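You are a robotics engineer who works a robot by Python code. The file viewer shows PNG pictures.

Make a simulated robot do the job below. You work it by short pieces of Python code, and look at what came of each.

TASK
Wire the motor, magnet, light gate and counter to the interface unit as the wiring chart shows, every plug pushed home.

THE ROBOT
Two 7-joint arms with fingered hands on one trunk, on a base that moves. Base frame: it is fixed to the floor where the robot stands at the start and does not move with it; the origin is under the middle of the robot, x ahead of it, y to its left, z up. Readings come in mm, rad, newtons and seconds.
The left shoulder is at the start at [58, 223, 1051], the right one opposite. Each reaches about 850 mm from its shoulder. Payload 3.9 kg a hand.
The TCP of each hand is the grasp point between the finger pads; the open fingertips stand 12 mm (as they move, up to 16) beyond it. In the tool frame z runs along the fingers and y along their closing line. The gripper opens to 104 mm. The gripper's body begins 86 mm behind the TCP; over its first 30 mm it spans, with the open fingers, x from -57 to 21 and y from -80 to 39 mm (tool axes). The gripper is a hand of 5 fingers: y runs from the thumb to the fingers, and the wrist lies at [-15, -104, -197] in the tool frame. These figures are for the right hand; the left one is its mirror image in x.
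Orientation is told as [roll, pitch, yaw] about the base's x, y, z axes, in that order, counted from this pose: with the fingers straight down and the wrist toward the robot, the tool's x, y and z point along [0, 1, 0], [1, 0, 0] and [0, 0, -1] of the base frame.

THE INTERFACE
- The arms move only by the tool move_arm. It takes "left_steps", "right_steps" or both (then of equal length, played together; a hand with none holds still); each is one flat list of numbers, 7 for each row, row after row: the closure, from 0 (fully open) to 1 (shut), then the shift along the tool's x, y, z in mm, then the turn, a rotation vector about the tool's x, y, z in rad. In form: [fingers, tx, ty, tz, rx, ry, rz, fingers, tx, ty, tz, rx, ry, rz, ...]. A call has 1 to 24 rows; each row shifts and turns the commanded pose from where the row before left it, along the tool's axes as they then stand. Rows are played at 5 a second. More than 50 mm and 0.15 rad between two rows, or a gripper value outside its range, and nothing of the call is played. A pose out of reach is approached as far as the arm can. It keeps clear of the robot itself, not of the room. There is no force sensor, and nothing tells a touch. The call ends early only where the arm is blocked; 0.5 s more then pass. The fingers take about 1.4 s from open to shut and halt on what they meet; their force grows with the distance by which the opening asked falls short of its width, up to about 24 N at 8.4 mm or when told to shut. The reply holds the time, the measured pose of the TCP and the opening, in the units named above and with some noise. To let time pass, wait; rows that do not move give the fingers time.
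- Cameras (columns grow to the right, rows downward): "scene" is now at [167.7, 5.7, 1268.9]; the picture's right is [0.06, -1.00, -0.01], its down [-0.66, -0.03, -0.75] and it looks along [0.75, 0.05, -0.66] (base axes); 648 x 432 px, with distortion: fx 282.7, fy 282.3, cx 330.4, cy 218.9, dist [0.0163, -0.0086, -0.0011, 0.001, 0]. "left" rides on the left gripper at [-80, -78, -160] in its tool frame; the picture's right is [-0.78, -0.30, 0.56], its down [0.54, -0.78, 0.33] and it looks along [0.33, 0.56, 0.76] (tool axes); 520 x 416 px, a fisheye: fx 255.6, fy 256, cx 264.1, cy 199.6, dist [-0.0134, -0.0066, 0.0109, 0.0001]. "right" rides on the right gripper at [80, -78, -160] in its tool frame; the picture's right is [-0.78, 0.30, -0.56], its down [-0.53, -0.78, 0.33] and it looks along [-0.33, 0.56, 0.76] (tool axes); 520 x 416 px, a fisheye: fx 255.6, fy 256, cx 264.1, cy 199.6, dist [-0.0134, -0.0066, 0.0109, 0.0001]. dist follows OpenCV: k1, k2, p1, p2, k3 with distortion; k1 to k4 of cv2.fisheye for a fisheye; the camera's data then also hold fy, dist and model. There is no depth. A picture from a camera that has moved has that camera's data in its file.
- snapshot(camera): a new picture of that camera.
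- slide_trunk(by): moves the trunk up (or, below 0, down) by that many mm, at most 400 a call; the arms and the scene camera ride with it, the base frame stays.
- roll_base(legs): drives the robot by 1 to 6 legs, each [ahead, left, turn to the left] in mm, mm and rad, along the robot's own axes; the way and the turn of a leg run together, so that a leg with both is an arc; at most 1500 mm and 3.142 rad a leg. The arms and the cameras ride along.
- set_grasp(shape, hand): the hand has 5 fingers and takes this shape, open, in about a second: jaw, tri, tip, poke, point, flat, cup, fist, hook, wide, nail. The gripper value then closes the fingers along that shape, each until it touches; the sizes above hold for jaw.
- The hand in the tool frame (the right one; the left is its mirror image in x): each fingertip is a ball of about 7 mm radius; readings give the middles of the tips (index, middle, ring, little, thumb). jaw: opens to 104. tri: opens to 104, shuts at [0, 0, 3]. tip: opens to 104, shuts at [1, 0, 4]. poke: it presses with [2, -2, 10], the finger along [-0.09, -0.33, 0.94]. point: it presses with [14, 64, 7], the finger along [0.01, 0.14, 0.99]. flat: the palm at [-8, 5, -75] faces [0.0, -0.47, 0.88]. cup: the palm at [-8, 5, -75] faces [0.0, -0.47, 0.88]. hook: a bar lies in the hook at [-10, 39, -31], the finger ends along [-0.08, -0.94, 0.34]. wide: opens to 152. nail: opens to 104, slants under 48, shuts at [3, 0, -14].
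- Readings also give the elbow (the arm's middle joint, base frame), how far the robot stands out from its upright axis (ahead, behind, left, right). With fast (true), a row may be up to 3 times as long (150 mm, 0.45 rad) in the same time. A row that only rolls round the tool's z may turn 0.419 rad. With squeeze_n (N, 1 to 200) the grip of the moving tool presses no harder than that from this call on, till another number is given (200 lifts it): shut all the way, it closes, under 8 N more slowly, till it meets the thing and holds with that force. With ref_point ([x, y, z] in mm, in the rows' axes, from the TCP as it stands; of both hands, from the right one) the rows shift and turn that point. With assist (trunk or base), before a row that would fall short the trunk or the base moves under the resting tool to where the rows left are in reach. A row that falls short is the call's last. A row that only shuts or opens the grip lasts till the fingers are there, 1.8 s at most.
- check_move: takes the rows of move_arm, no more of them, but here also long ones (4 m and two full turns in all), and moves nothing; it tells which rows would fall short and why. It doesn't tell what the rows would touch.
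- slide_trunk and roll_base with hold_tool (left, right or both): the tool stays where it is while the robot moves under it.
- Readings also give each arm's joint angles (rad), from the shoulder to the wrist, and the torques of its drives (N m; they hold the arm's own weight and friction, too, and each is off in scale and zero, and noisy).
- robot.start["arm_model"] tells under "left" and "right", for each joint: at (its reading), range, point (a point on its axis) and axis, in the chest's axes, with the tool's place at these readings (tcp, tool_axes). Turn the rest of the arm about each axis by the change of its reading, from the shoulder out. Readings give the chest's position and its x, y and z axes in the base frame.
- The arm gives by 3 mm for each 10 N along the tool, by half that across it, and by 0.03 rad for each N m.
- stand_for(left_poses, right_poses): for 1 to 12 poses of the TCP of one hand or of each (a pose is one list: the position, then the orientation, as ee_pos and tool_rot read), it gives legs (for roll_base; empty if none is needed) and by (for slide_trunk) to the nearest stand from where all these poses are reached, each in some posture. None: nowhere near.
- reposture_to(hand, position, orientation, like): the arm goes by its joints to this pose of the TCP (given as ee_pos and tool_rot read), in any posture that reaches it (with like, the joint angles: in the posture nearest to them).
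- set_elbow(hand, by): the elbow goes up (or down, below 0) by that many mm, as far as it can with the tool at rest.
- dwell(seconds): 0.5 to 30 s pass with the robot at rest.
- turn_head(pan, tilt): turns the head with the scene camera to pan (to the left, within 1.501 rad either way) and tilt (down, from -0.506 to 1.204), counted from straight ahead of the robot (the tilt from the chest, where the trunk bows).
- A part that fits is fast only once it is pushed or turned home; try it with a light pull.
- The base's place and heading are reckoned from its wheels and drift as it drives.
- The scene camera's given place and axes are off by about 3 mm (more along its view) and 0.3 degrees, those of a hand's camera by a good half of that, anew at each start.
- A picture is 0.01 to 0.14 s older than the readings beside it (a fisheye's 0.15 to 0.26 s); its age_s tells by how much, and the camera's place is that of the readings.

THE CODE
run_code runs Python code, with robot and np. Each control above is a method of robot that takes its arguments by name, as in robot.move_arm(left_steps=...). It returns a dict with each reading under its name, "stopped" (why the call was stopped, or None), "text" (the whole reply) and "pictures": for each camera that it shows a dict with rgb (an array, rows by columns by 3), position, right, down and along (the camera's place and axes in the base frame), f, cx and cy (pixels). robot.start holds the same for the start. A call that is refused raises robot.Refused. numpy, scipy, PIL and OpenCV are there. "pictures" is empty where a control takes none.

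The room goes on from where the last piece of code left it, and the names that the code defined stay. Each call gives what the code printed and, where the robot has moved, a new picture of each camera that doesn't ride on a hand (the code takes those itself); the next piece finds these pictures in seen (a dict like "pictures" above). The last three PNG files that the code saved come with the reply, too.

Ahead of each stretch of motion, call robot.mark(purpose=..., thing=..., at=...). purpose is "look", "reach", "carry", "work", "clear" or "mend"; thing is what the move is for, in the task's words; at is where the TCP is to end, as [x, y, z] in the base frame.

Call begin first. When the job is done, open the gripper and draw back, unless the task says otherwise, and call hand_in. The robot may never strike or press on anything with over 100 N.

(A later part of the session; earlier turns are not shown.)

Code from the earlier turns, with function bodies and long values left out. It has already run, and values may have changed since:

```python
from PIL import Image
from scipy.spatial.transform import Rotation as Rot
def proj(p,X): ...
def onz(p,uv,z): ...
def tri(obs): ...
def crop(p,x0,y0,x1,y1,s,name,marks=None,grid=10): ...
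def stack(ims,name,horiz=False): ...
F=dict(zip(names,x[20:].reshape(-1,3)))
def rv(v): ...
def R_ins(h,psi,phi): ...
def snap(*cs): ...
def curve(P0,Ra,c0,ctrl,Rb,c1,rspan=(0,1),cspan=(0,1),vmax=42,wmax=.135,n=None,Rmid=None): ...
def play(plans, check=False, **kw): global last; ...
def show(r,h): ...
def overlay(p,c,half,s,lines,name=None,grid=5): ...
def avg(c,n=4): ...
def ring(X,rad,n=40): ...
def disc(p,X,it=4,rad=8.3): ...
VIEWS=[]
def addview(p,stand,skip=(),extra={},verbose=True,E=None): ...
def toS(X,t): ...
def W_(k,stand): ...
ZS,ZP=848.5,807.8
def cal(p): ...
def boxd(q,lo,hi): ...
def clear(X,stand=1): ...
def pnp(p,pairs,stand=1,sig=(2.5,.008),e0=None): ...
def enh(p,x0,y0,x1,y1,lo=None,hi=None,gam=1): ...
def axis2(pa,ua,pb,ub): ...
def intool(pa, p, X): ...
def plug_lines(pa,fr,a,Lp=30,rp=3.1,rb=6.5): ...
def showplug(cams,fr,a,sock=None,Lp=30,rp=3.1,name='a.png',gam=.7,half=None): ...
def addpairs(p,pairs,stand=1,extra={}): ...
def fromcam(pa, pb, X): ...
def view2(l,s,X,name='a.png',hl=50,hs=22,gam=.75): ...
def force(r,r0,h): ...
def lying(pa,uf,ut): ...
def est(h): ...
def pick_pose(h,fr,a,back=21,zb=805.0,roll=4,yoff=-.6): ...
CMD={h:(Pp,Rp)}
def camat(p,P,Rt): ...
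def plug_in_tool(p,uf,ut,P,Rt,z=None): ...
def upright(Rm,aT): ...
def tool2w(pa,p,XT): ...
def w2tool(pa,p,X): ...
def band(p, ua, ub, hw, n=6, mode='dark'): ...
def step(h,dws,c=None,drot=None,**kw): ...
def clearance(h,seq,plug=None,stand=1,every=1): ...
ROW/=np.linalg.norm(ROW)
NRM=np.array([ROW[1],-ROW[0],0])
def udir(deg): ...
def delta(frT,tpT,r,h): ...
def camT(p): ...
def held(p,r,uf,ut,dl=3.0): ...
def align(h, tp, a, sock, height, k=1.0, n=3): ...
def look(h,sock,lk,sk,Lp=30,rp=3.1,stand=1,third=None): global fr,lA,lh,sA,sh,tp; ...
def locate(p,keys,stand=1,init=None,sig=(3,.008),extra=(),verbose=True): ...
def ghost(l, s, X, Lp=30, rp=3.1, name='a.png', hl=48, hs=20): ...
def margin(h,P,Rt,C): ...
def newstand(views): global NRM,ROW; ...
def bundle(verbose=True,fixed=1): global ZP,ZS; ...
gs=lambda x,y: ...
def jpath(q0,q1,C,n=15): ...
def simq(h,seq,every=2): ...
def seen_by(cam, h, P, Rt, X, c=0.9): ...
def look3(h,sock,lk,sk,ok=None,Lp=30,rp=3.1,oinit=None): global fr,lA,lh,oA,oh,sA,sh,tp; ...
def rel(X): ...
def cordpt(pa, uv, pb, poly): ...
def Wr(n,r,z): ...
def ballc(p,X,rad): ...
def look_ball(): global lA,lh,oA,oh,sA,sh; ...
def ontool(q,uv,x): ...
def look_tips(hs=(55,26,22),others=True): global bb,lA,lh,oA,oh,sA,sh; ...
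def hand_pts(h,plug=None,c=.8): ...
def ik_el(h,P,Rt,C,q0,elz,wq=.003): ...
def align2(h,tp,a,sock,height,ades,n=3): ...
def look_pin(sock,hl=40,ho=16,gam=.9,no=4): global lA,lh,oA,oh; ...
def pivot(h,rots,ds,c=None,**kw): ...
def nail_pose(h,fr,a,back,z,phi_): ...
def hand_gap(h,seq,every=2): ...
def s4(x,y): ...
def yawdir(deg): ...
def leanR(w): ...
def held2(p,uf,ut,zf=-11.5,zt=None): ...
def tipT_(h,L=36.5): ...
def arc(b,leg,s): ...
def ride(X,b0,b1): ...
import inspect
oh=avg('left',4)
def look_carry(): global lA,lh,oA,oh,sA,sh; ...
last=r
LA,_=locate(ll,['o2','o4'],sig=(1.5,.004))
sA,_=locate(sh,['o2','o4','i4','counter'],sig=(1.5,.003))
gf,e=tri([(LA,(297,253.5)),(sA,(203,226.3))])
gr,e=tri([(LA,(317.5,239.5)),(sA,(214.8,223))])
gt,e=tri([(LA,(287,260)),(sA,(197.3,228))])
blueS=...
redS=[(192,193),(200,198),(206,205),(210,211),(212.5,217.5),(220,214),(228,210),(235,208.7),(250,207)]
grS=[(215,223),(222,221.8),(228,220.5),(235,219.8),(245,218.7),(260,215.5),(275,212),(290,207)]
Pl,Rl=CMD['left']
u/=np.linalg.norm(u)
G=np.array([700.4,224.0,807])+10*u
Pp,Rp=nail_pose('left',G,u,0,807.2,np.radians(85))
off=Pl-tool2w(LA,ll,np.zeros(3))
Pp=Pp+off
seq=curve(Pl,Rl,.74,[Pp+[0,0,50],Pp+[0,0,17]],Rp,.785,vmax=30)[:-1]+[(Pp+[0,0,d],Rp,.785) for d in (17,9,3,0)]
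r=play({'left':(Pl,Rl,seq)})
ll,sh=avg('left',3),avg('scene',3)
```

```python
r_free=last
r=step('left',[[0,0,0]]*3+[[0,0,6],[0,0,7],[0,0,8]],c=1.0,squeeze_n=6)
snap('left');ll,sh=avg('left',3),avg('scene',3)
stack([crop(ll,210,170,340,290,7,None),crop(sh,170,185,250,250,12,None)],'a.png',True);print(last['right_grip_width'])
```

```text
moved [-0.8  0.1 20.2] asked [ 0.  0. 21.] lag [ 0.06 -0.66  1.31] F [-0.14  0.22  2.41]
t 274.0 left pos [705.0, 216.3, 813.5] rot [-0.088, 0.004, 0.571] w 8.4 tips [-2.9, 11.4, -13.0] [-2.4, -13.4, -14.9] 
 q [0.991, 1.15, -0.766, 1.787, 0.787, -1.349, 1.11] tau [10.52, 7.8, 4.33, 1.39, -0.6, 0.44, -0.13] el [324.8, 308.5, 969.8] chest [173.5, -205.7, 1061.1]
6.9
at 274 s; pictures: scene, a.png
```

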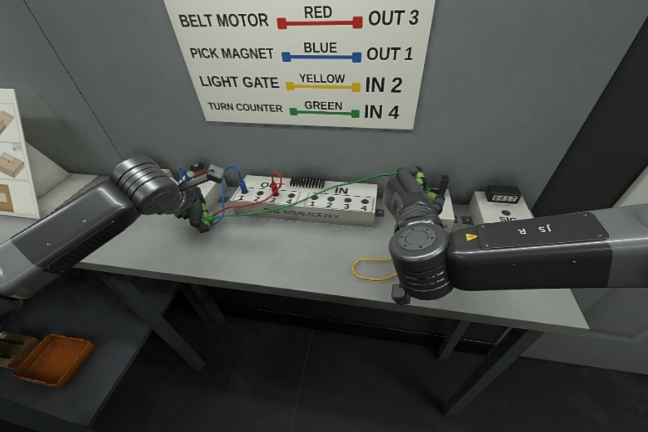

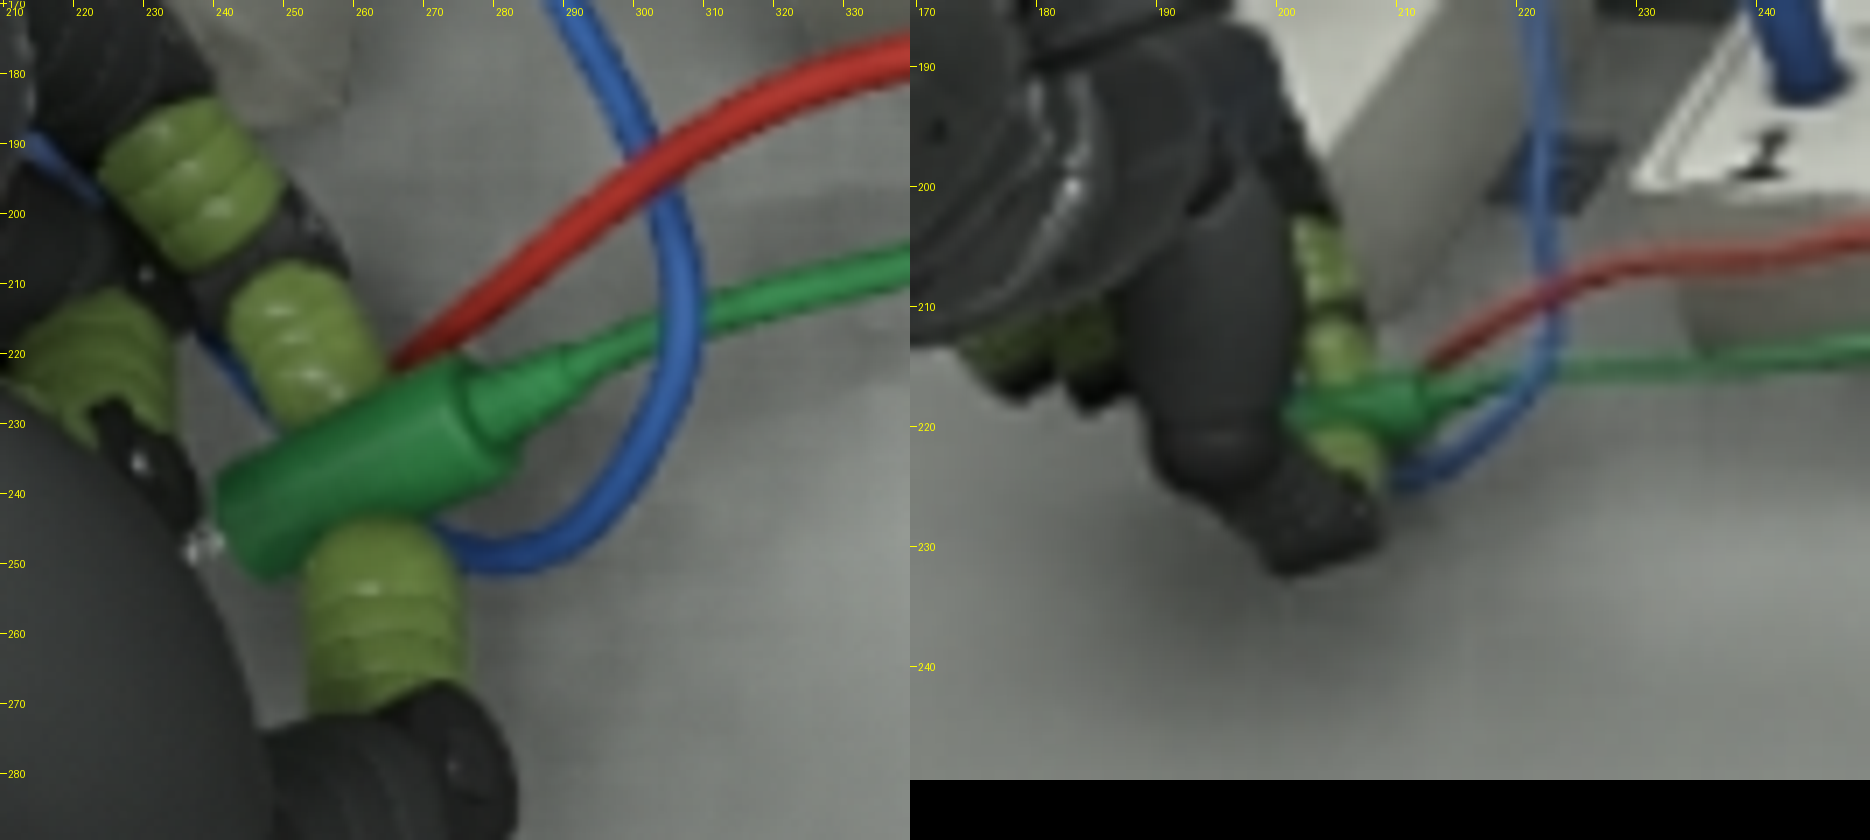

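```python
LA,_=locate(ll,['o2','o4'],sig=(1.5,.004));sA,_=locate(sh,['o2','o4','i4','counter'],sig=(1.5,.003))
blueS=[(208,224),(211,224.8),(214,223.6),(218,220.8),(221.5,217),(222.8,212),(222.5,205),(222,195),(221.5,185)]
for uv in [(275,249),(283,249.5),(293,245),(301,235),(306,222),(307,212),(303,195),(290,171)]:
    X,d=cordpt(LA,uv,sA,blueS);print('blue',uv,X.round(1),round(d,1))
for uv,z in [((246,227),803),((238,217),808),((213,190),830)]: print(onz(LA,uv,z))
redS=[(212.5,215),(218,211),(223,208.5),(230,206.5),(240,206),(250,204)]
for uv in [(267,221),(280,211),(303,194),(325,182)]:
    X,d=cordpt(LA,uv,sA,redS);print('red',uv,X.round(1),round(d,1))
print(tri([(LA,(278,227)),(sA,(212,218))]),tri([(LA,(307,215)),(sA,(222.3,215.5))]))
```

```text
left d [-0.01 -1.2   0.19  0.92 -0.49 -0.51] {'o2': [0.0, -0.0], 'o4': [-0.0, 0.0]}
scene d [-0.01  0.06 -0.   -0.22  0.23 -0.2 ] {'o2': [-0.0, -0.1], 'o4': [0.1, 0.1], 'i4': [-0.0, 0.1], 'counter': [0.0, -0.0]}
blue (275, 249) [701.3 205.1 820. ] 0.0
blue (283, 249.5) [701.6 198.8 819.9] 0.0
blue (293, 245) [704.5 189.8 824.3] 0.1
blue (301, 235) [711.1 184.  827.2] 0.0
blue (306, 222) [719.4 181.1 829.5] 0.1
blue (307, 212) [724.3 179.  835.3] 0.0
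blue (303, 195) [733.3 180.8 841.5] 0.0
blue (290, 171) [764.1 205.7 818.3] 0.0
[720.48 246.51 803.  ]
[727.61 253.67 808.  ]
[743.92 270.21 830.  ]
red (267, 221) [717.1 206.9 835.3] 2.8
red (280, 211) [725.3 199.7 833. ] 0.1
red (303, 194) [732.7 179.6 844.4] 0.0
red (325, 182) [739.  165.1 847.4] 0.1
(array([715.59, 202.74, 826.86]), [array([-0.5,  0.2]), array([ 0.2, -0. ])]) (array([723.76, 180.28, 831.11]), [array([ 0.3, -0.1]), array([-0.1, -0. ])])
at 274 s; pictures: none, as the robot has not moved
```

```python
r=step('left',[[3,-8,1],[3,-9,-2],[1,-3,-7],[0,0,-6],[0,0,-2]],c=1.0)
r=step('left',[[0,0,0],[0,0,0],[0,0,5],[0,0,15],[0,0,25],[0,0,15]],c=.74)
snap('left');ll,sh=avg('left',3),avg('scene',3)
stack([crop(ll,230,170,370,290,7,None),crop(sh,180,185,260,250,11,None)],'a.png',True);print(last['right_grip_width'])
```

```text
moved [  8.  -19.5 -15.4] asked [  7. -20. -16.] lag [ 1.06 -0.16  1.91] F [0.2  0.49 1.29]
t 275.5 left pos [713.0, 196.8, 798.1] rot [-0.09, 0.002, 0.571] w 8.4 tips [-2.9, 11.4, -13.0] [-2.4, -13.4, -14.9] 
 q [0.983, 1.091, -0.785, 1.784, 0.73, -1.361, 1.147] tau [9.7, 7.8, 4.02, 1.26, -0.61, 0.38, -0.15] el [337.0, 300.4, 954.2] chest [173.5, -205.8, 1061.1]
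moved [-1.5 -0.8 58. ] asked [ 0.  0. 60.] lag [-0.44 -0.96 -0.09] F [-0.23  0.3   2.35]
t 277.8 left pos [711.5, 196.0, 856.1] rot [-0.089, 0.002, 0.569] w 27.7 tips [-1.5, 21.2, -13.8] [-2.1, -20.8, -14.6] 
 q [1.089, 1.091, -0.735, 1.806, 0.805, -1.496, 1.091] tau [11.07, 7.74, 4.51, 0.85, -0.54, 0.45, -0.24] el [347.0, 302.0, 968.5] chest [173.6, -205.8, 1061.1]
6.9
at 278 s; pictures: scene, a.png
```

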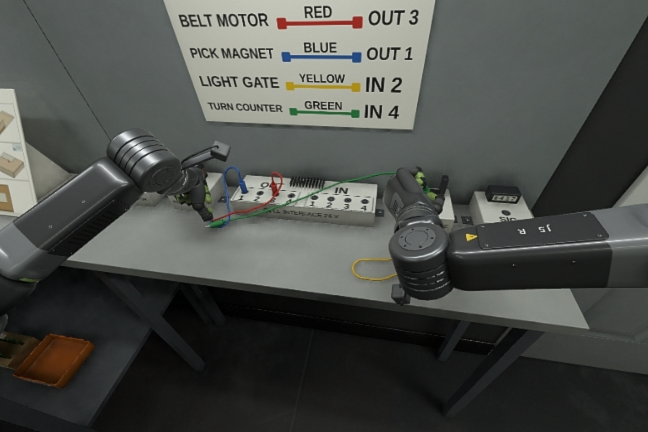

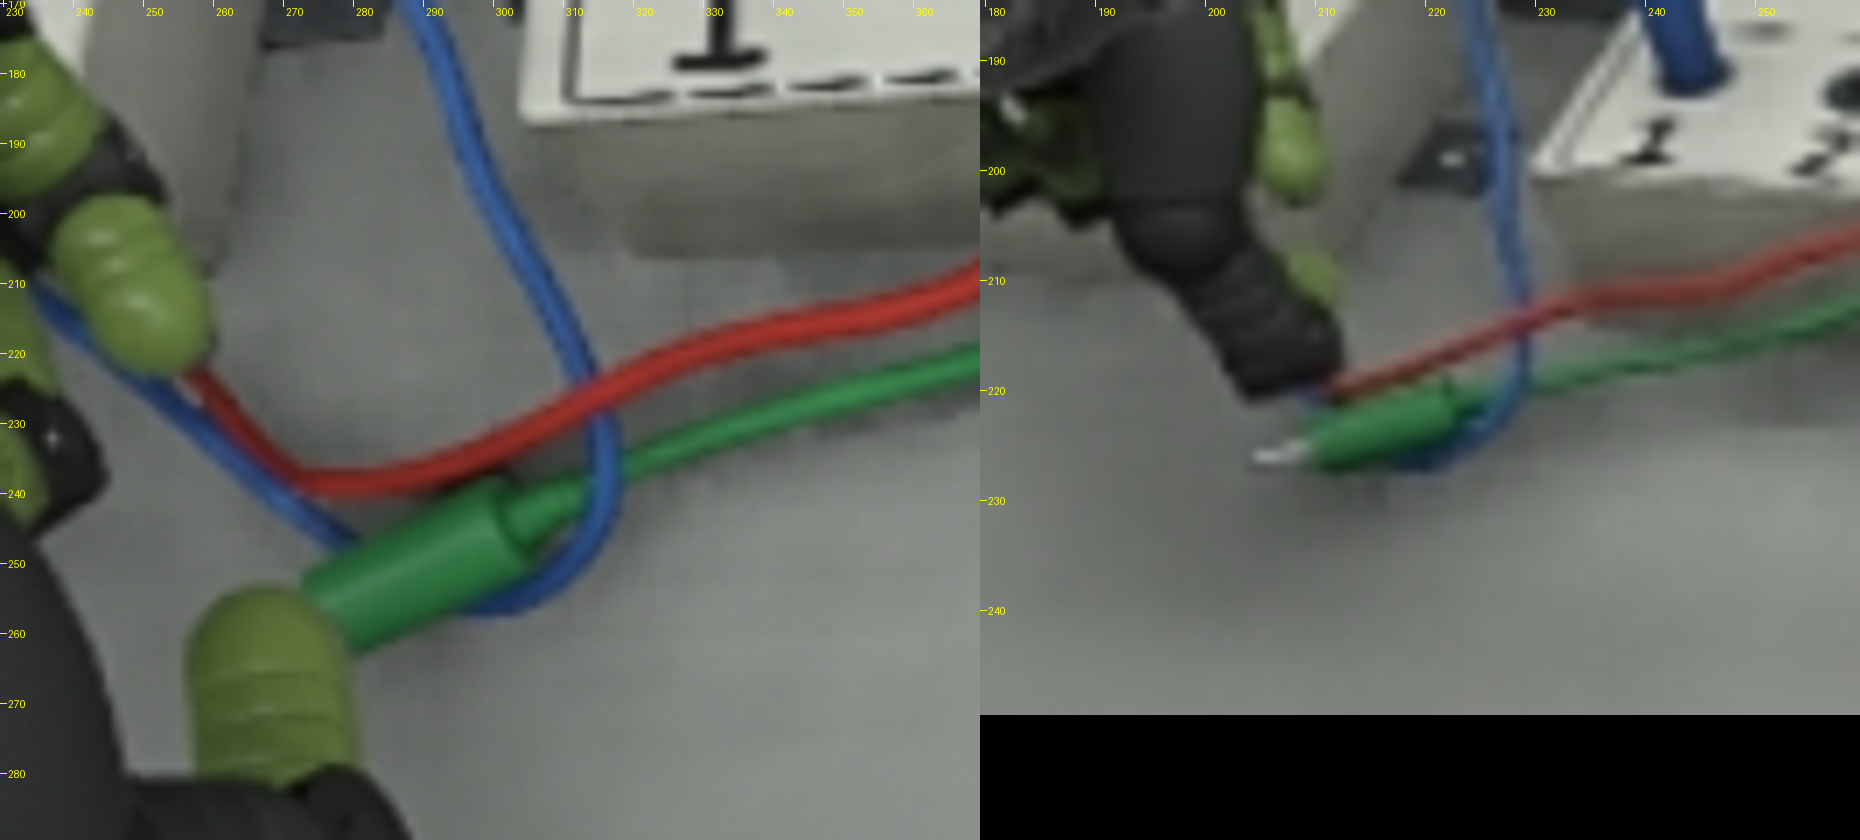

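```python
h='right';P0,Ra=CMD[h];P1=np.array([776,-352,935.])
seq=curve(P0,Ra,1,[P1],Ra,1,vmax=14)
robot.mark(purpose='carry',thing='green plug to the turn counter',at=[835,-432,888])
r=play({h:(P0,Ra,seq)});CMD[h]=seq[-1][:2];show(r,h)
snap('left');ll,sh,rr=avg('left',3),avg('scene',3),avg('right',2)
stack([crop(ll,230,170,370,290,7,None),crop(sh,180,185,260,250,11,None)],'a.png',True);crop(rr,200,180,300,280,7,'b.png')
```

```text
t 280.0 right pos [775.2, -351.5, 935.3] rot [-1.365, 0.001, 0.979] w 6.9 tips [4.2, 10.0, -12.8] [2.2, -14.0, -15.3] 
 q [1.95, 0.621, -2.039, 2.042, 0.065, -1.281, 0.478] tau [15.52, -0.53, 6.23, -0.91, -1.07, -0.58, 0.14] el [483.5, -605.2, 1101.8] chest [173.2, -205.7, 1059.2]
at 280 s; pictures: scene, a.png, b.png
```

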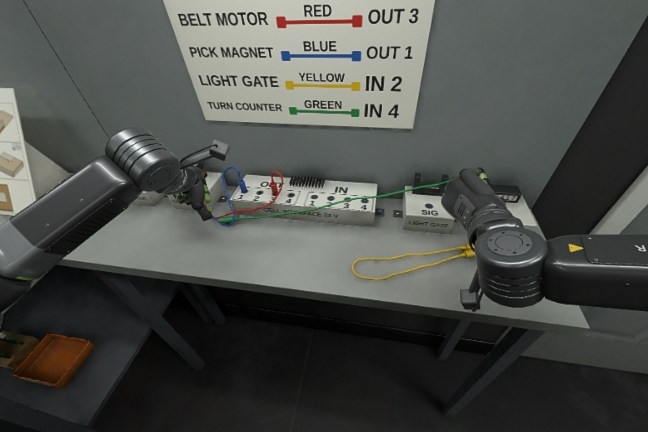

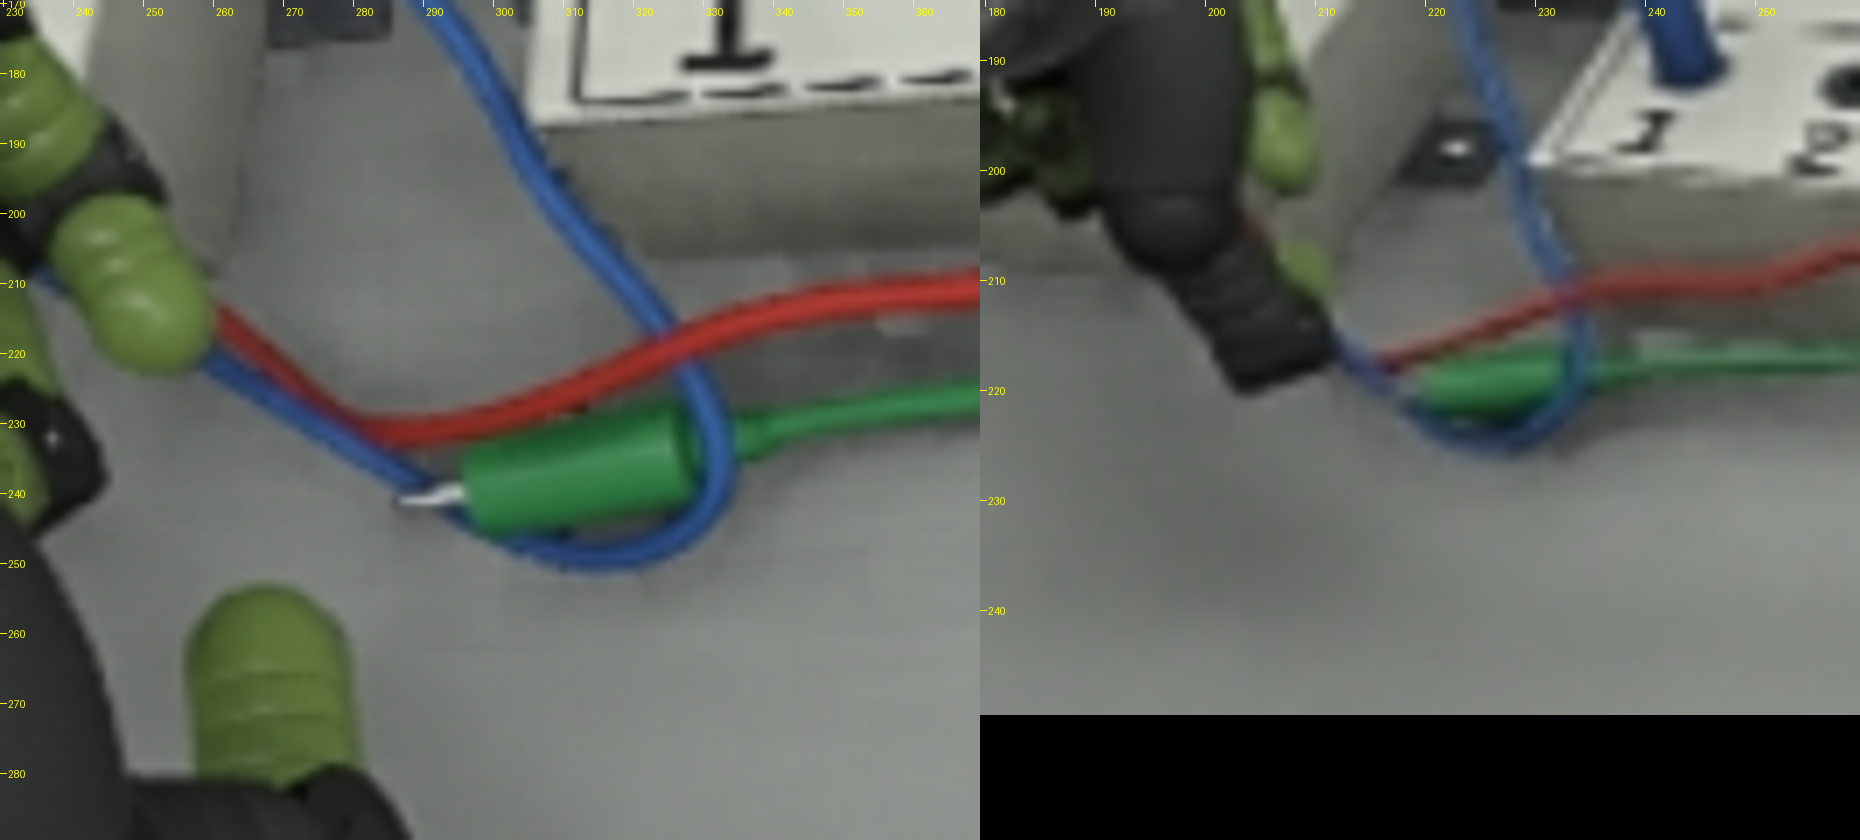

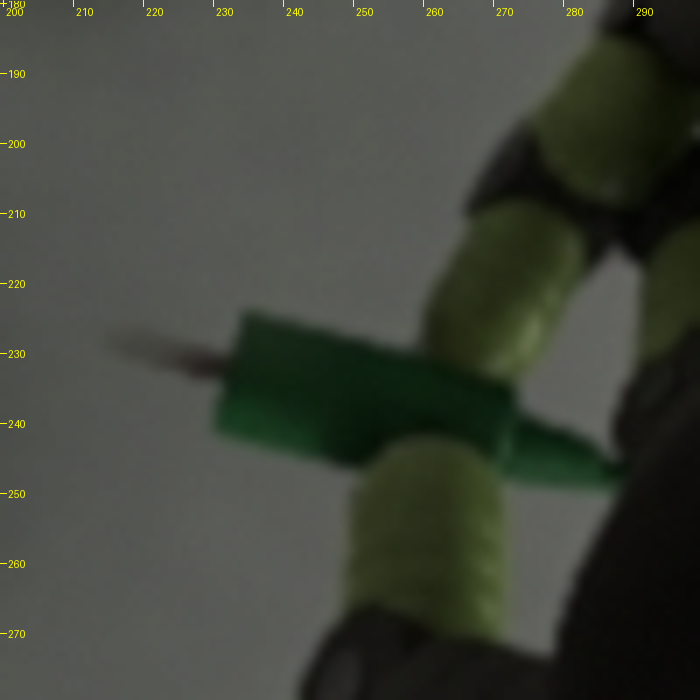

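```python
P0,Ra=CMD[h];P1=np.array([792,-390,932.])
seq=curve(P0,Ra,1,[P1],Ra,1,vmax=12)
r=play({h:(P0,Ra,seq)});CMD[h]=seq[-1][:2];show(r,h)
snap('left');ll,sh,rr=avg('left',3),avg('scene',3),avg('right',2)
stack([crop(ll,260,150,400,270,7,None),crop(sh,195,180,275,245,11,None)],'a.png',True);crop(rr,200,180,300,280,7,'b.png')
```

```text
t 281.7 right pos [792.5, -389.9, 932.1] rot [-1.366, -0.001, 0.974] w 6.9 tips [4.2, 10.0, -12.8] [2.2, -14.0, -15.3] 
 q [1.96, 0.717, -2.07, 2.009, 0.023, -1.161, 0.478] tau [14.52, -0.68, 6.7, -0.78, -1.08, -0.58, 0.14] el [467.9, -630.2, 1100.7] chest [173.2, -206.1, 1059.3]
at 282 s; pictures: scene, a.png, b.png
```

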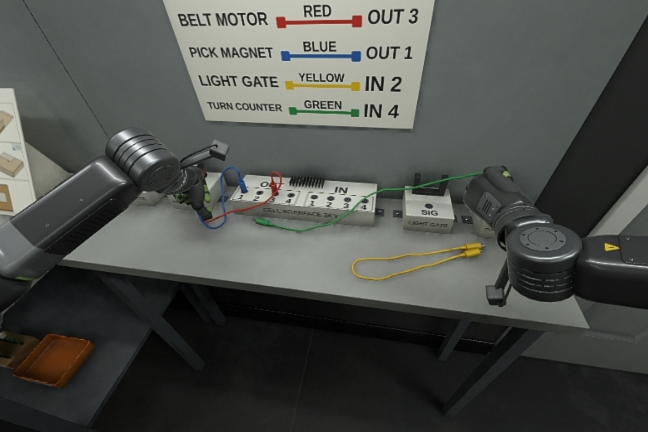

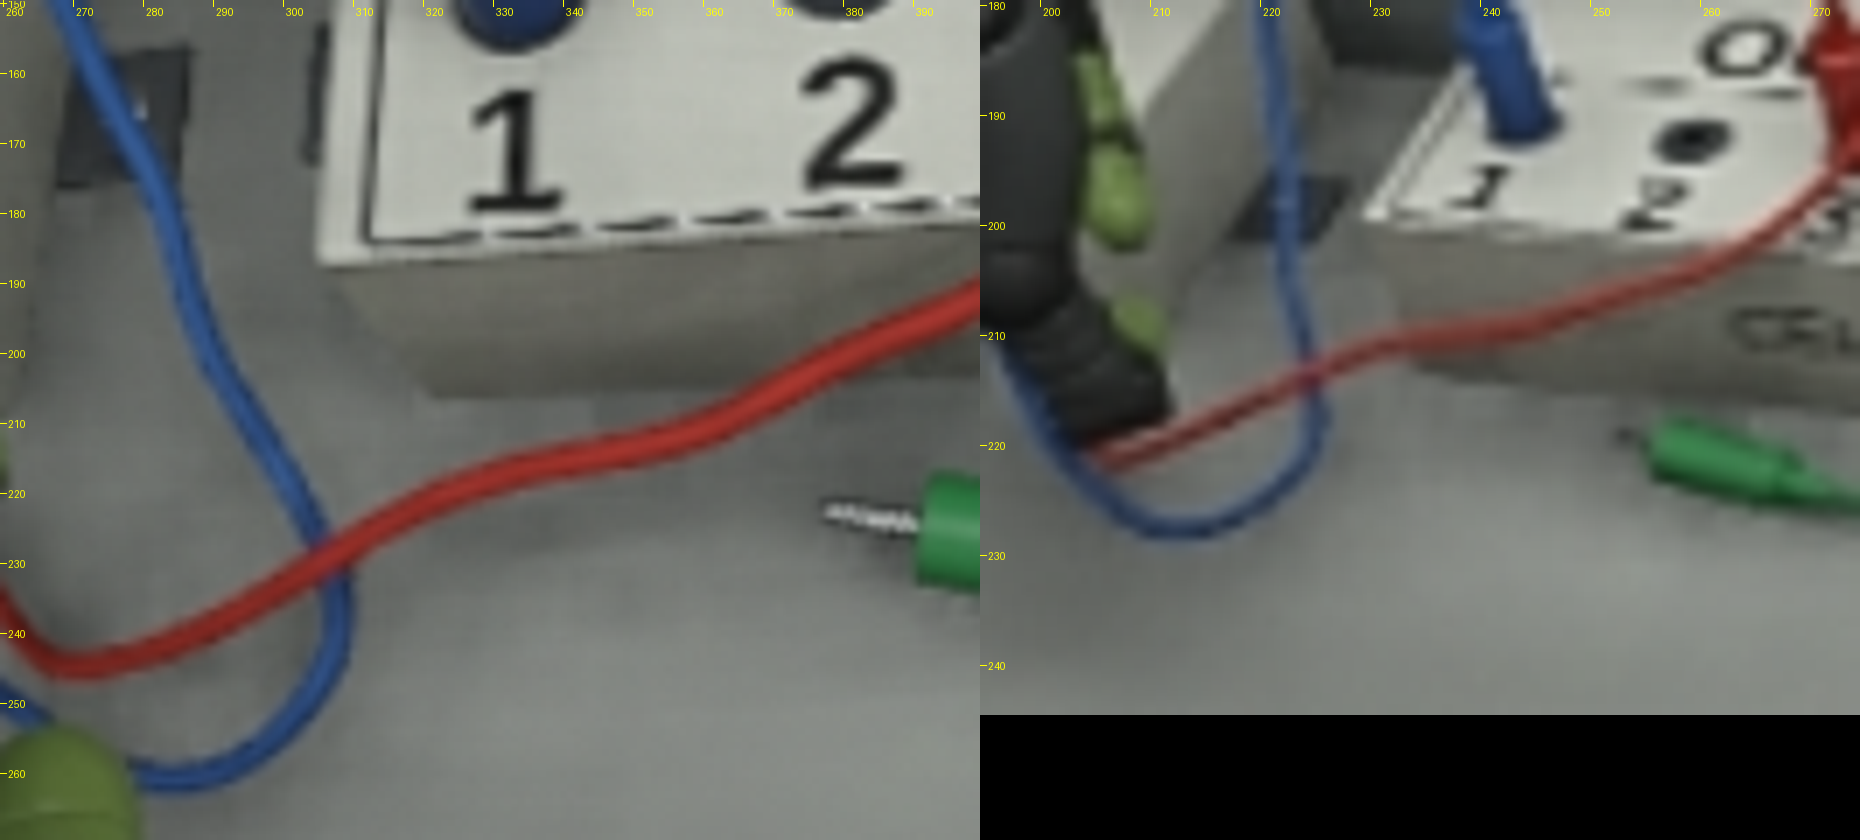

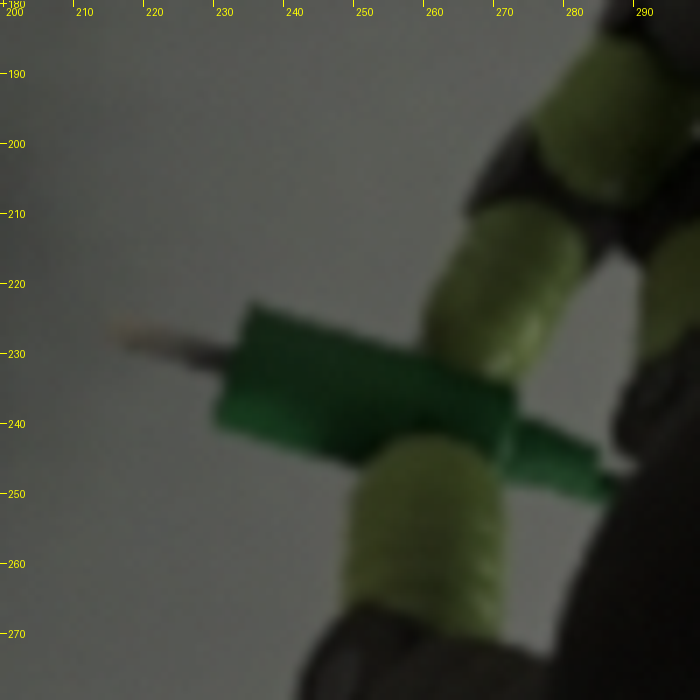

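```python
h='right';lh=rr
for zf in (-11,-9,-7):
    f_,t_=held2(lh,(233,231.3),(215,226.5),zf,zf+3);print(f_,t_,np.linalg.norm(t_-f_))
frT,tpT=held2(lh,(233,231.3),(215,226.5),-9,-6)
P0,Ra=CMD[h];sock=F['counter'].copy()
Rc=R_ins(h,np.radians(-30),np.radians(76));aT=(tpT-frT)/np.linalg.norm(tpT-frT);print('axis',Rc@aT)
P1=sock+[0,0,14]-Rc@tpT
seqR=curve(P0,Ra,1,[np.array([825,-425,928.]),P1],Rc,1,vmax=14)
clearance(h,seqR[-1:]+[(P1-[0,0,28],R_ins(h,np.radians(-30),np.radians(72)),1)],None);simq(h,seqR,4)
Pl,Rl=CMD['left'];Rd=R_ins('left',np.radians(-15),np.radians(78));Pd=Wr(-12,(sock-F['o4'])@ROW+150,948)
print(Pd,np.linalg.norm(Rot.from_matrix(Rl.T@Rd).as_rotvec()))
seqL=curve(Pl,Rl,.74,[np.array([690,190,960.]),np.array([720,-50,1010.]),Pd],Rd,.74,rspan=(.1,.9))
print(len(seqL),play({'left':(Pl,Rl,seqL),'right':(P0,Ra,seqR)},check=True));simq('left',seqL,3);clearance('left',seqL,None,every=2)
cL=camat(ll,Pd,Rd);print(cL['position'],proj(cL,[sock,sock+[0,0,14],sock+[0,0,40]]),seen_by(cL['position'],'right',P1,Rc,sock+[0,0,28]),seen_by(cL['position'],'left',Pd,Rd,sock+[0,0,28],.74))
A=[(P1+Rc@np.array(x,float),rad) for n,x,rad in hand_pts('right',None,1)]
print([round(min(np.linalg.norm(P+Rt@np.array(x,float)-X)-rad-r2 for n,x,rad in hand_pts('left',None,c) for X,r2 in A)) for P,Rt,c in seqL[-6:]])
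```

```text
[ 26.1   -8.84 -11.  ] [ 38.18 -11.38  -8.  ] 12.703637396850764
[25.4  -7.87 -9.  ] [ 37.65 -10.47  -6.  ] 12.877882990618234
[24.69 -6.91 -7.  ] [37.12 -9.56 -4.  ] 13.052282648932335
axis [-0.1  -0.17 -0.98]
0 [ 848. -426.  896.] 1.0 [(-2.1, 'dipI', 'countertop'), (3.4, 'tipI', 'countertop'), (10.1, 'pipM', 'countertop')]
1 [ 848. -426.  868.] 1 [(-2.4, 'dipI', 'countertop'), (-1.9, 'pipM', 'countertop'), (3.3, 'pipR', 'countertop')]
0 [ 1.96  0.73 -2.07  1.99  0.02 -1.12  0.48] 0.0 [ 466. -632. 1102.]
4 [ 1.93  0.77 -2.09  1.84 -0.04 -0.91  0.51] 0.0 [ 458. -643. 1092.]
7 [ 1.88  0.76 -2.08  1.76 -0.09 -0.82  0.54] 0.0 [ 462. -640. 1081.]
[ 809.54 -278.92  948.  ] 2.5947721218620807
24 every row is in reach
left fingertips at the last pose, as now bent (base frame): [[789.0, -296.0, 949.0], [766.0, -264.0, 967.0], [763.0, -260.0, 984.0], [759.0, -258.0, 996.0], [799.0, -255.0, 949.0]]
right fingertips at the last pose, as now bent (base frame): [[841.0, -410.0, 896.0], [798.0, -400.0, 919.0], [796.0, -401.0, 938.0], [792.0, -401.0, 950.0], [827.0, -430.0, 898.0]]
0 [ 1.15  1.1  -0.76  1.81  0.83 -1.53  1.09] 0.0 [351. 303. 976.]
3 [ 1.17  1.14 -0.78  2.    0.74 -1.45  0.95] 0.0 [342. 310. 985.]
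6 [ 1.17  1.16 -0.82  2.15  0.6  -1.31  0.79] 0.0 [338. 312. 987.]
9 [ 1.18  1.12 -0.88  2.23  0.45 -1.15  0.6 ] 0.0 [347. 306. 982.]
12 [ 1.21  1.04 -0.97  2.23  0.34 -0.96  0.36] 0.0 [369. 292. 973.]
15 [ 1.29  0.93 -1.1   2.15  0.31 -0.73  0.08] 0.0 [401. 270. 970.]
18 [ 1.46  0.79 -1.32  1.97  0.39 -0.47 -0.23] 0.0 [444. 238. 991.]
21 [ 1.63  0.56 -1.56  1.7   0.46 -0.26 -0.41] 0.0 [ 496.  175. 1024.]
23 [ 1.6   0.43 -1.54  1.59  0.44 -0.27 -0.41] 0.0 [ 512.  139. 1014.]
0 [709. 193. 874.] 0.74 [(50.5, 'tipI', 'iface'), (50.9, 'dipI', 'magnet'), (54.3, 'pipM', 'magnet')]
2 [705. 175. 904.] 0.74 [(59.2, 'dipI', 'plugo1'), (64.0, 'pipI', 'plugo1'), (66.4, 'tipI', 'plugo1')]
4 [705. 152. 923.] 0.74 [(70.4, 'dipI', 'plugo1'), (75.9, 'tipI', 'plugo1'), (81.1, 'pipI', 'plugo1')]
6 [707. 123. 939.] 0.74 [(91.3, 'dipI', 'plugo1'), (92.7, 'tipI', 'plugo1'), (100.3, 'pipM', 'plugo1')]
8 [712.  88. 953.] 0.74 [(99.4, 'tipI', 'plugo3'), (100.2, 'dipI', 'plugo3'), (113.4, 'pipM', 'plugo3')]
10 [718.  47. 963.] 0.74 [(112.0, 'tipI', 'plugo3'), (116.8, 'tipT', 'plugo3'), (117.3, 'dipI', 'plugo3')]
12 [727.   3. 971.] 0.74 [(120.1, 'ipT', 'plugo3'), (124.0, 'tipT', 'plugo3'), (136.4, 'tipI', 'plugo3')]
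14 [737. -46. 974.] 0.74 [(120.9, 'ipT', 'iface'), (127.6, 'tipT', 'iface'), (138.5, 'tipI', 'iface')]
16 [750. -97. 975.] 0.74 [(115.7, 'ipT', 'iface'), (119.8, 'cam', 'table'), (123.0, 'tipT', 'iface')]
18 [ 765. -151.  971.] 0.74 [(101.0, 'cam', 'table'), (110.5, 'ipT', 'iface'), (116.4, 'tipT', 'iface')]
20 [ 783. -206.  964.] 0.74 [(90.5, 'cam', 'table'), (96.5, 'tipI', 'gatetop'), (98.5, 'ipT', 'wall')]
22 [ 805. -268.  951.] 0.74 [(58.5, 'ipT', 'gatetop'), (64.0, 'tipT', 'gatetop'), (72.8, 'tipI', 'gatetop')]
23 [ 810. -279.  948.] 0.74 [(53.3, 'ipT', 'gatetop'), (59.4, 'tipT', 'gatetop'), (68.2, 'tipI', 'gatetop')]
[ 664.9  -157.34  902.99] [[322.41 122.06]
 [312.57 127.01]
 [294.05 136.5 ]] (9.1, 'mcpI') (-15.9, 'cam')
[169, 143, 118, 82, 57, 47]
at 282 s; pictures: scene
```

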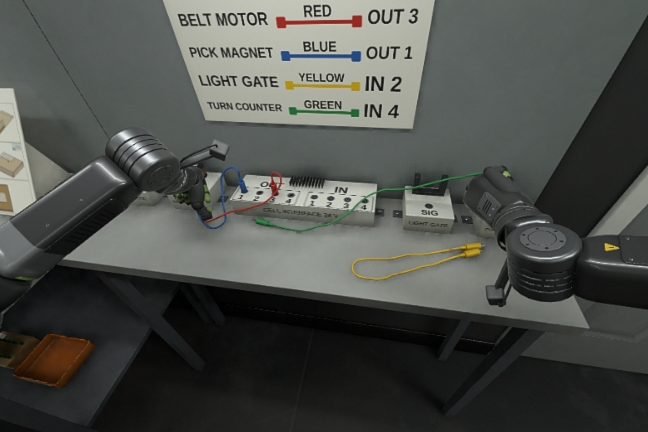

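```python
sV=[v['p'] for v in VIEWS if v['p']['cam']=='scene']
print(len(sV),[ (v['p']['cam'],v['stand']) for v in VIEWS])
rr=avg('right',4);RA=cal(rr)
c=proj(RA,F['counter']+20*NRM+[0,0,10])[0];print(c)
def boxl(n0,n1,r0,r1,z0,z1,k):
    c_=(F[k]-F['o4'])@ROW;P=[Wr(n,c_+r,z) for n,r,z in [(n0,r0,z0),(n0,r1,z0),(n0,r1,z1),(n0,r0,z1),(n0,r0,z0),(n1,r0,z0),(n1,r0,z1),(n0,r0,z1),(n1,r0,z1),(n1,r1,z1),(n0,r1,z1),(n1,r1,z1),(n1,r1,z0),(n0,r1,z0)]];return np.array(P)
overlay(enh(rr,int(c[0])-70,int(c[1])-70,int(c[0])+70,int(c[1])+70,gam=.6),c,70,8,[(boxl(30,55,-28,28,847,873,'counter'),(255,0,255)),(ring(F['counter'],8.2),(0,255,0)),(boxl(-35.5,70,-47,47,800,847,'counter'),(0,255,255))],'a.png')
```

```text
7 [('scene', 0), ('left', 0), ('right', 0), ('scene', 10), ('left', 10), ('right', 10), ('left', 10), ('scene', 10), ('left', 10), ('scene', 10), ('left', 10), ('left', 10), ('scene', 10), ('scene', 11), ('right', 11), ('left', 11), ('right', 11), ('right', 11), ('scene', 1), ('left', 1), ('right', 1)]
[166.32 227.28]
at 282 s; pictures: a.png
```

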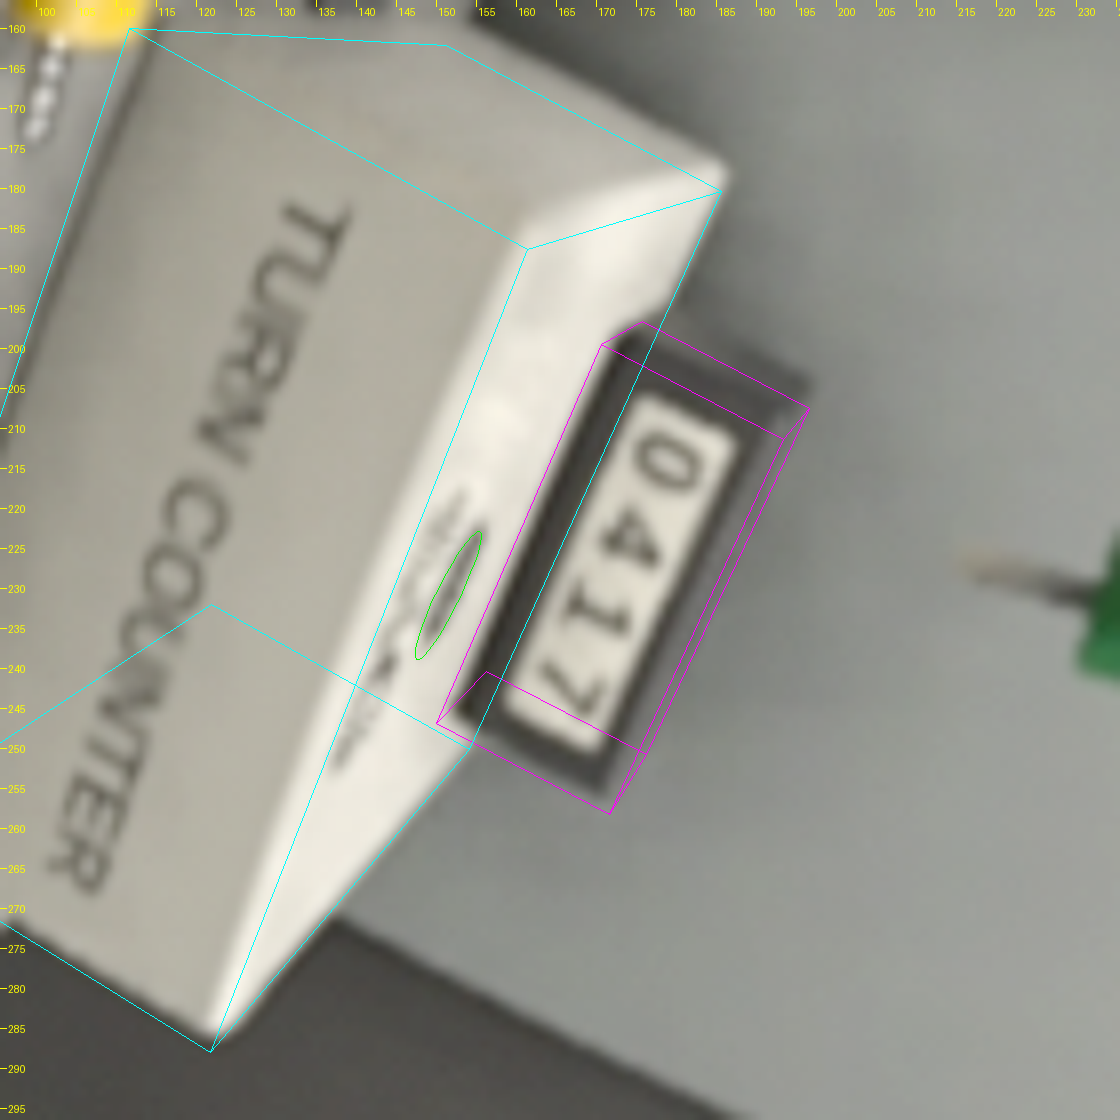

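```python
src=inspect.getsource(clear).replace("ds[k+'top']=boxd(q,[24,c-42,800],[72,c+42,897])","ds[k+'top']=boxd(q,[24,c-42,800],[72,c+42,897]) if k!='counter' else boxd(q,[31,c-30,800],[72,c+30,874])")
exec(src)
for ph in (70,73,76):
  for roll in (0,5,10):
    Rc=R_ins(h,np.radians(-30),np.radians(ph))@rv([0,0,np.radians(roll)]);P=sock-Rc@frT
    print(ph,roll,(Rc@aT).round(2),end=' ');clearance(h,[(P,Rc,1)])
```

```text
70 0 [-0.19 -0.12 -0.97] 0 [ 849. -430.  868.] 1 [(4.1, 'dipI', 'countertop'), (9.8, 'tipI', 'countertop'), (12.8, 'ipT', 'counter')]
70 5 [-0.16 -0.05 -0.99] 0 [ 848. -432.  869.] 1 [(4.4, 'dipI', 'countertop'), (10.4, 'tipI', 'countertop'), (10.5, 'ipT', 'counter')]
70 10 [-0.11  0.03 -0.99] 0 [ 847. -434.  869.] 1 [(5.3, 'dipI', 'countertop'), (8.0, 'ipT', 'counter'), (9.3, 'cam', 'table')]
73 0 [-0.15 -0.15 -0.98] 0 [ 848. -429.  869.] 1 [(5.2, 'dipI', 'countertop'), (10.8, 'tipI', 'countertop'), (11.6, 'cam', 'table')]
73 5 [-0.11 -0.07 -0.99] 0 [ 847. -431.  869.] 1 [(5.6, 'cam', 'table'), (5.6, 'dipI', 'countertop'), (10.5, 'ipT', 'counter')]
73 10 [-0.07  0.   -1.  ] 0 [ 846. -433.  870.] 1 [(0.1, 'cam', 'table'), (6.6, 'dipI', 'countertop'), (8.0, 'ipT', 'counter')]
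76 0 [-0.1  -0.17 -0.98] 0 [ 847. -429.  870.] 1 [(2.6, 'cam', 'table'), (6.3, 'dipI', 'countertop'), (11.8, 'tipI', 'countertop')]
76 5 [-0.07 -0.1  -0.99] 0 [ 846. -431.  870.] 1 [(-3.4, 'cam', 'table'), (6.8, 'dipI', 'countertop'), (10.5, 'ipT', 'counter')]
76 10 [-0.02 -0.02 -1.  ] 0 [ 845. -433.  871.] 1 [(-9.0, 'cam', 'table'), (7.9, 'dipI', 'countertop'), (8.0, 'ipT', 'counter')]
at 282 s; pictures: none, as the robot has not moved
```

```python
P0,Ra=CMD['right'];Rc=R_ins(h,np.radians(-30),np.radians(73))@rv([0,0,np.radians(7)])
P1=sock+[0,0,14]-3*NRM-Rc@tpT
seqR=curve(P0,Ra,1,[np.array([828,-425,928.]),P1],Rc,1,vmax=10)
Pd=Wr(-12,(sock-F['o4'])@ROW+155,945)
seqL=curve(Pl,Rl,.74,[np.array([690,190,975.]),np.array([720,-50,1020.]),Pd],Rd,.74,rspan=(.1,.9))
clearance(h,seqR,tpT,every=3)
r=play({'left':(Pl,Rl,seqL),'right':(P0,Ra,seqR)});CMD['left']=seqL[-1][:2];CMD['right']=seqR[-1][:2];show(r,'left');show(r,'right')
r_free=last
look_pin(sock,hl=45,ho=30)
stack([Image.fromarray(lh['rgb']).resize((936,749),Image.LANCZOS),Image.fromarray(oh['rgb']).resize((936,749),Image.LANCZOS)],'c.png',True)
```

```text
0 [ 795. -393.  932.] 1.0 [(47.5, 'pin', 'counter'), (58.8, 'cam', 'table'), (64.2, 'pipI', 'gatetop')]
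3 [ 815. -412.  926.] 1.0 [(39.5, 'pin', 'counter'), (54.7, 'cam', 'table'), (56.8, 'pipI', 'gatetop')]
6 [ 835. -426.  911.] 1.0 [(25.3, 'pin', 'counter'), (41.1, 'dipI', 'countertop'), (42.3, 'tipI', 'countertop')]
9 [ 845. -432.  896.] 1.0 [(10.7, 'pin', 'counter'), (24.4, 'dipI', 'countertop'), (25.2, 'tipI', 'countertop')]
t 287.7 left pos [810.0, -274.6, 944.3] rot [1.361, 0.003, -1.83] w 27.6 tips [-1.5, 21.2, -13.8] [-2.1, -20.8, -14.6] 
 q [1.56, 0.454, -1.497, 1.613, 0.49, -0.286, -0.503] tau [15.14, 0.78, 4.77, 0.78, -0.15, 0.88, -0.14] el [507.2, 144.5, 1005.8] chest [173.5, -208.1, 1062.0]
t 287.7 right pos [843.7, -429.7, 898.5] rot [-1.271, -0.121, 1.01] w 6.9 tips [4.2, 10.0, -12.8] [3.0, -12.5, -14.4] 
 q [1.84, 0.798, -2.026, 1.794, -0.138, -0.855, 0.651] tau [15.78, -1.27, 6.79, -0.4, -0.72, -0.71, 0.05] el [452.9, -652.4, 1071.9] chest [173.5, -208.1, 1062.0]
at 288 s; pictures: scene, a.png, c.png
```

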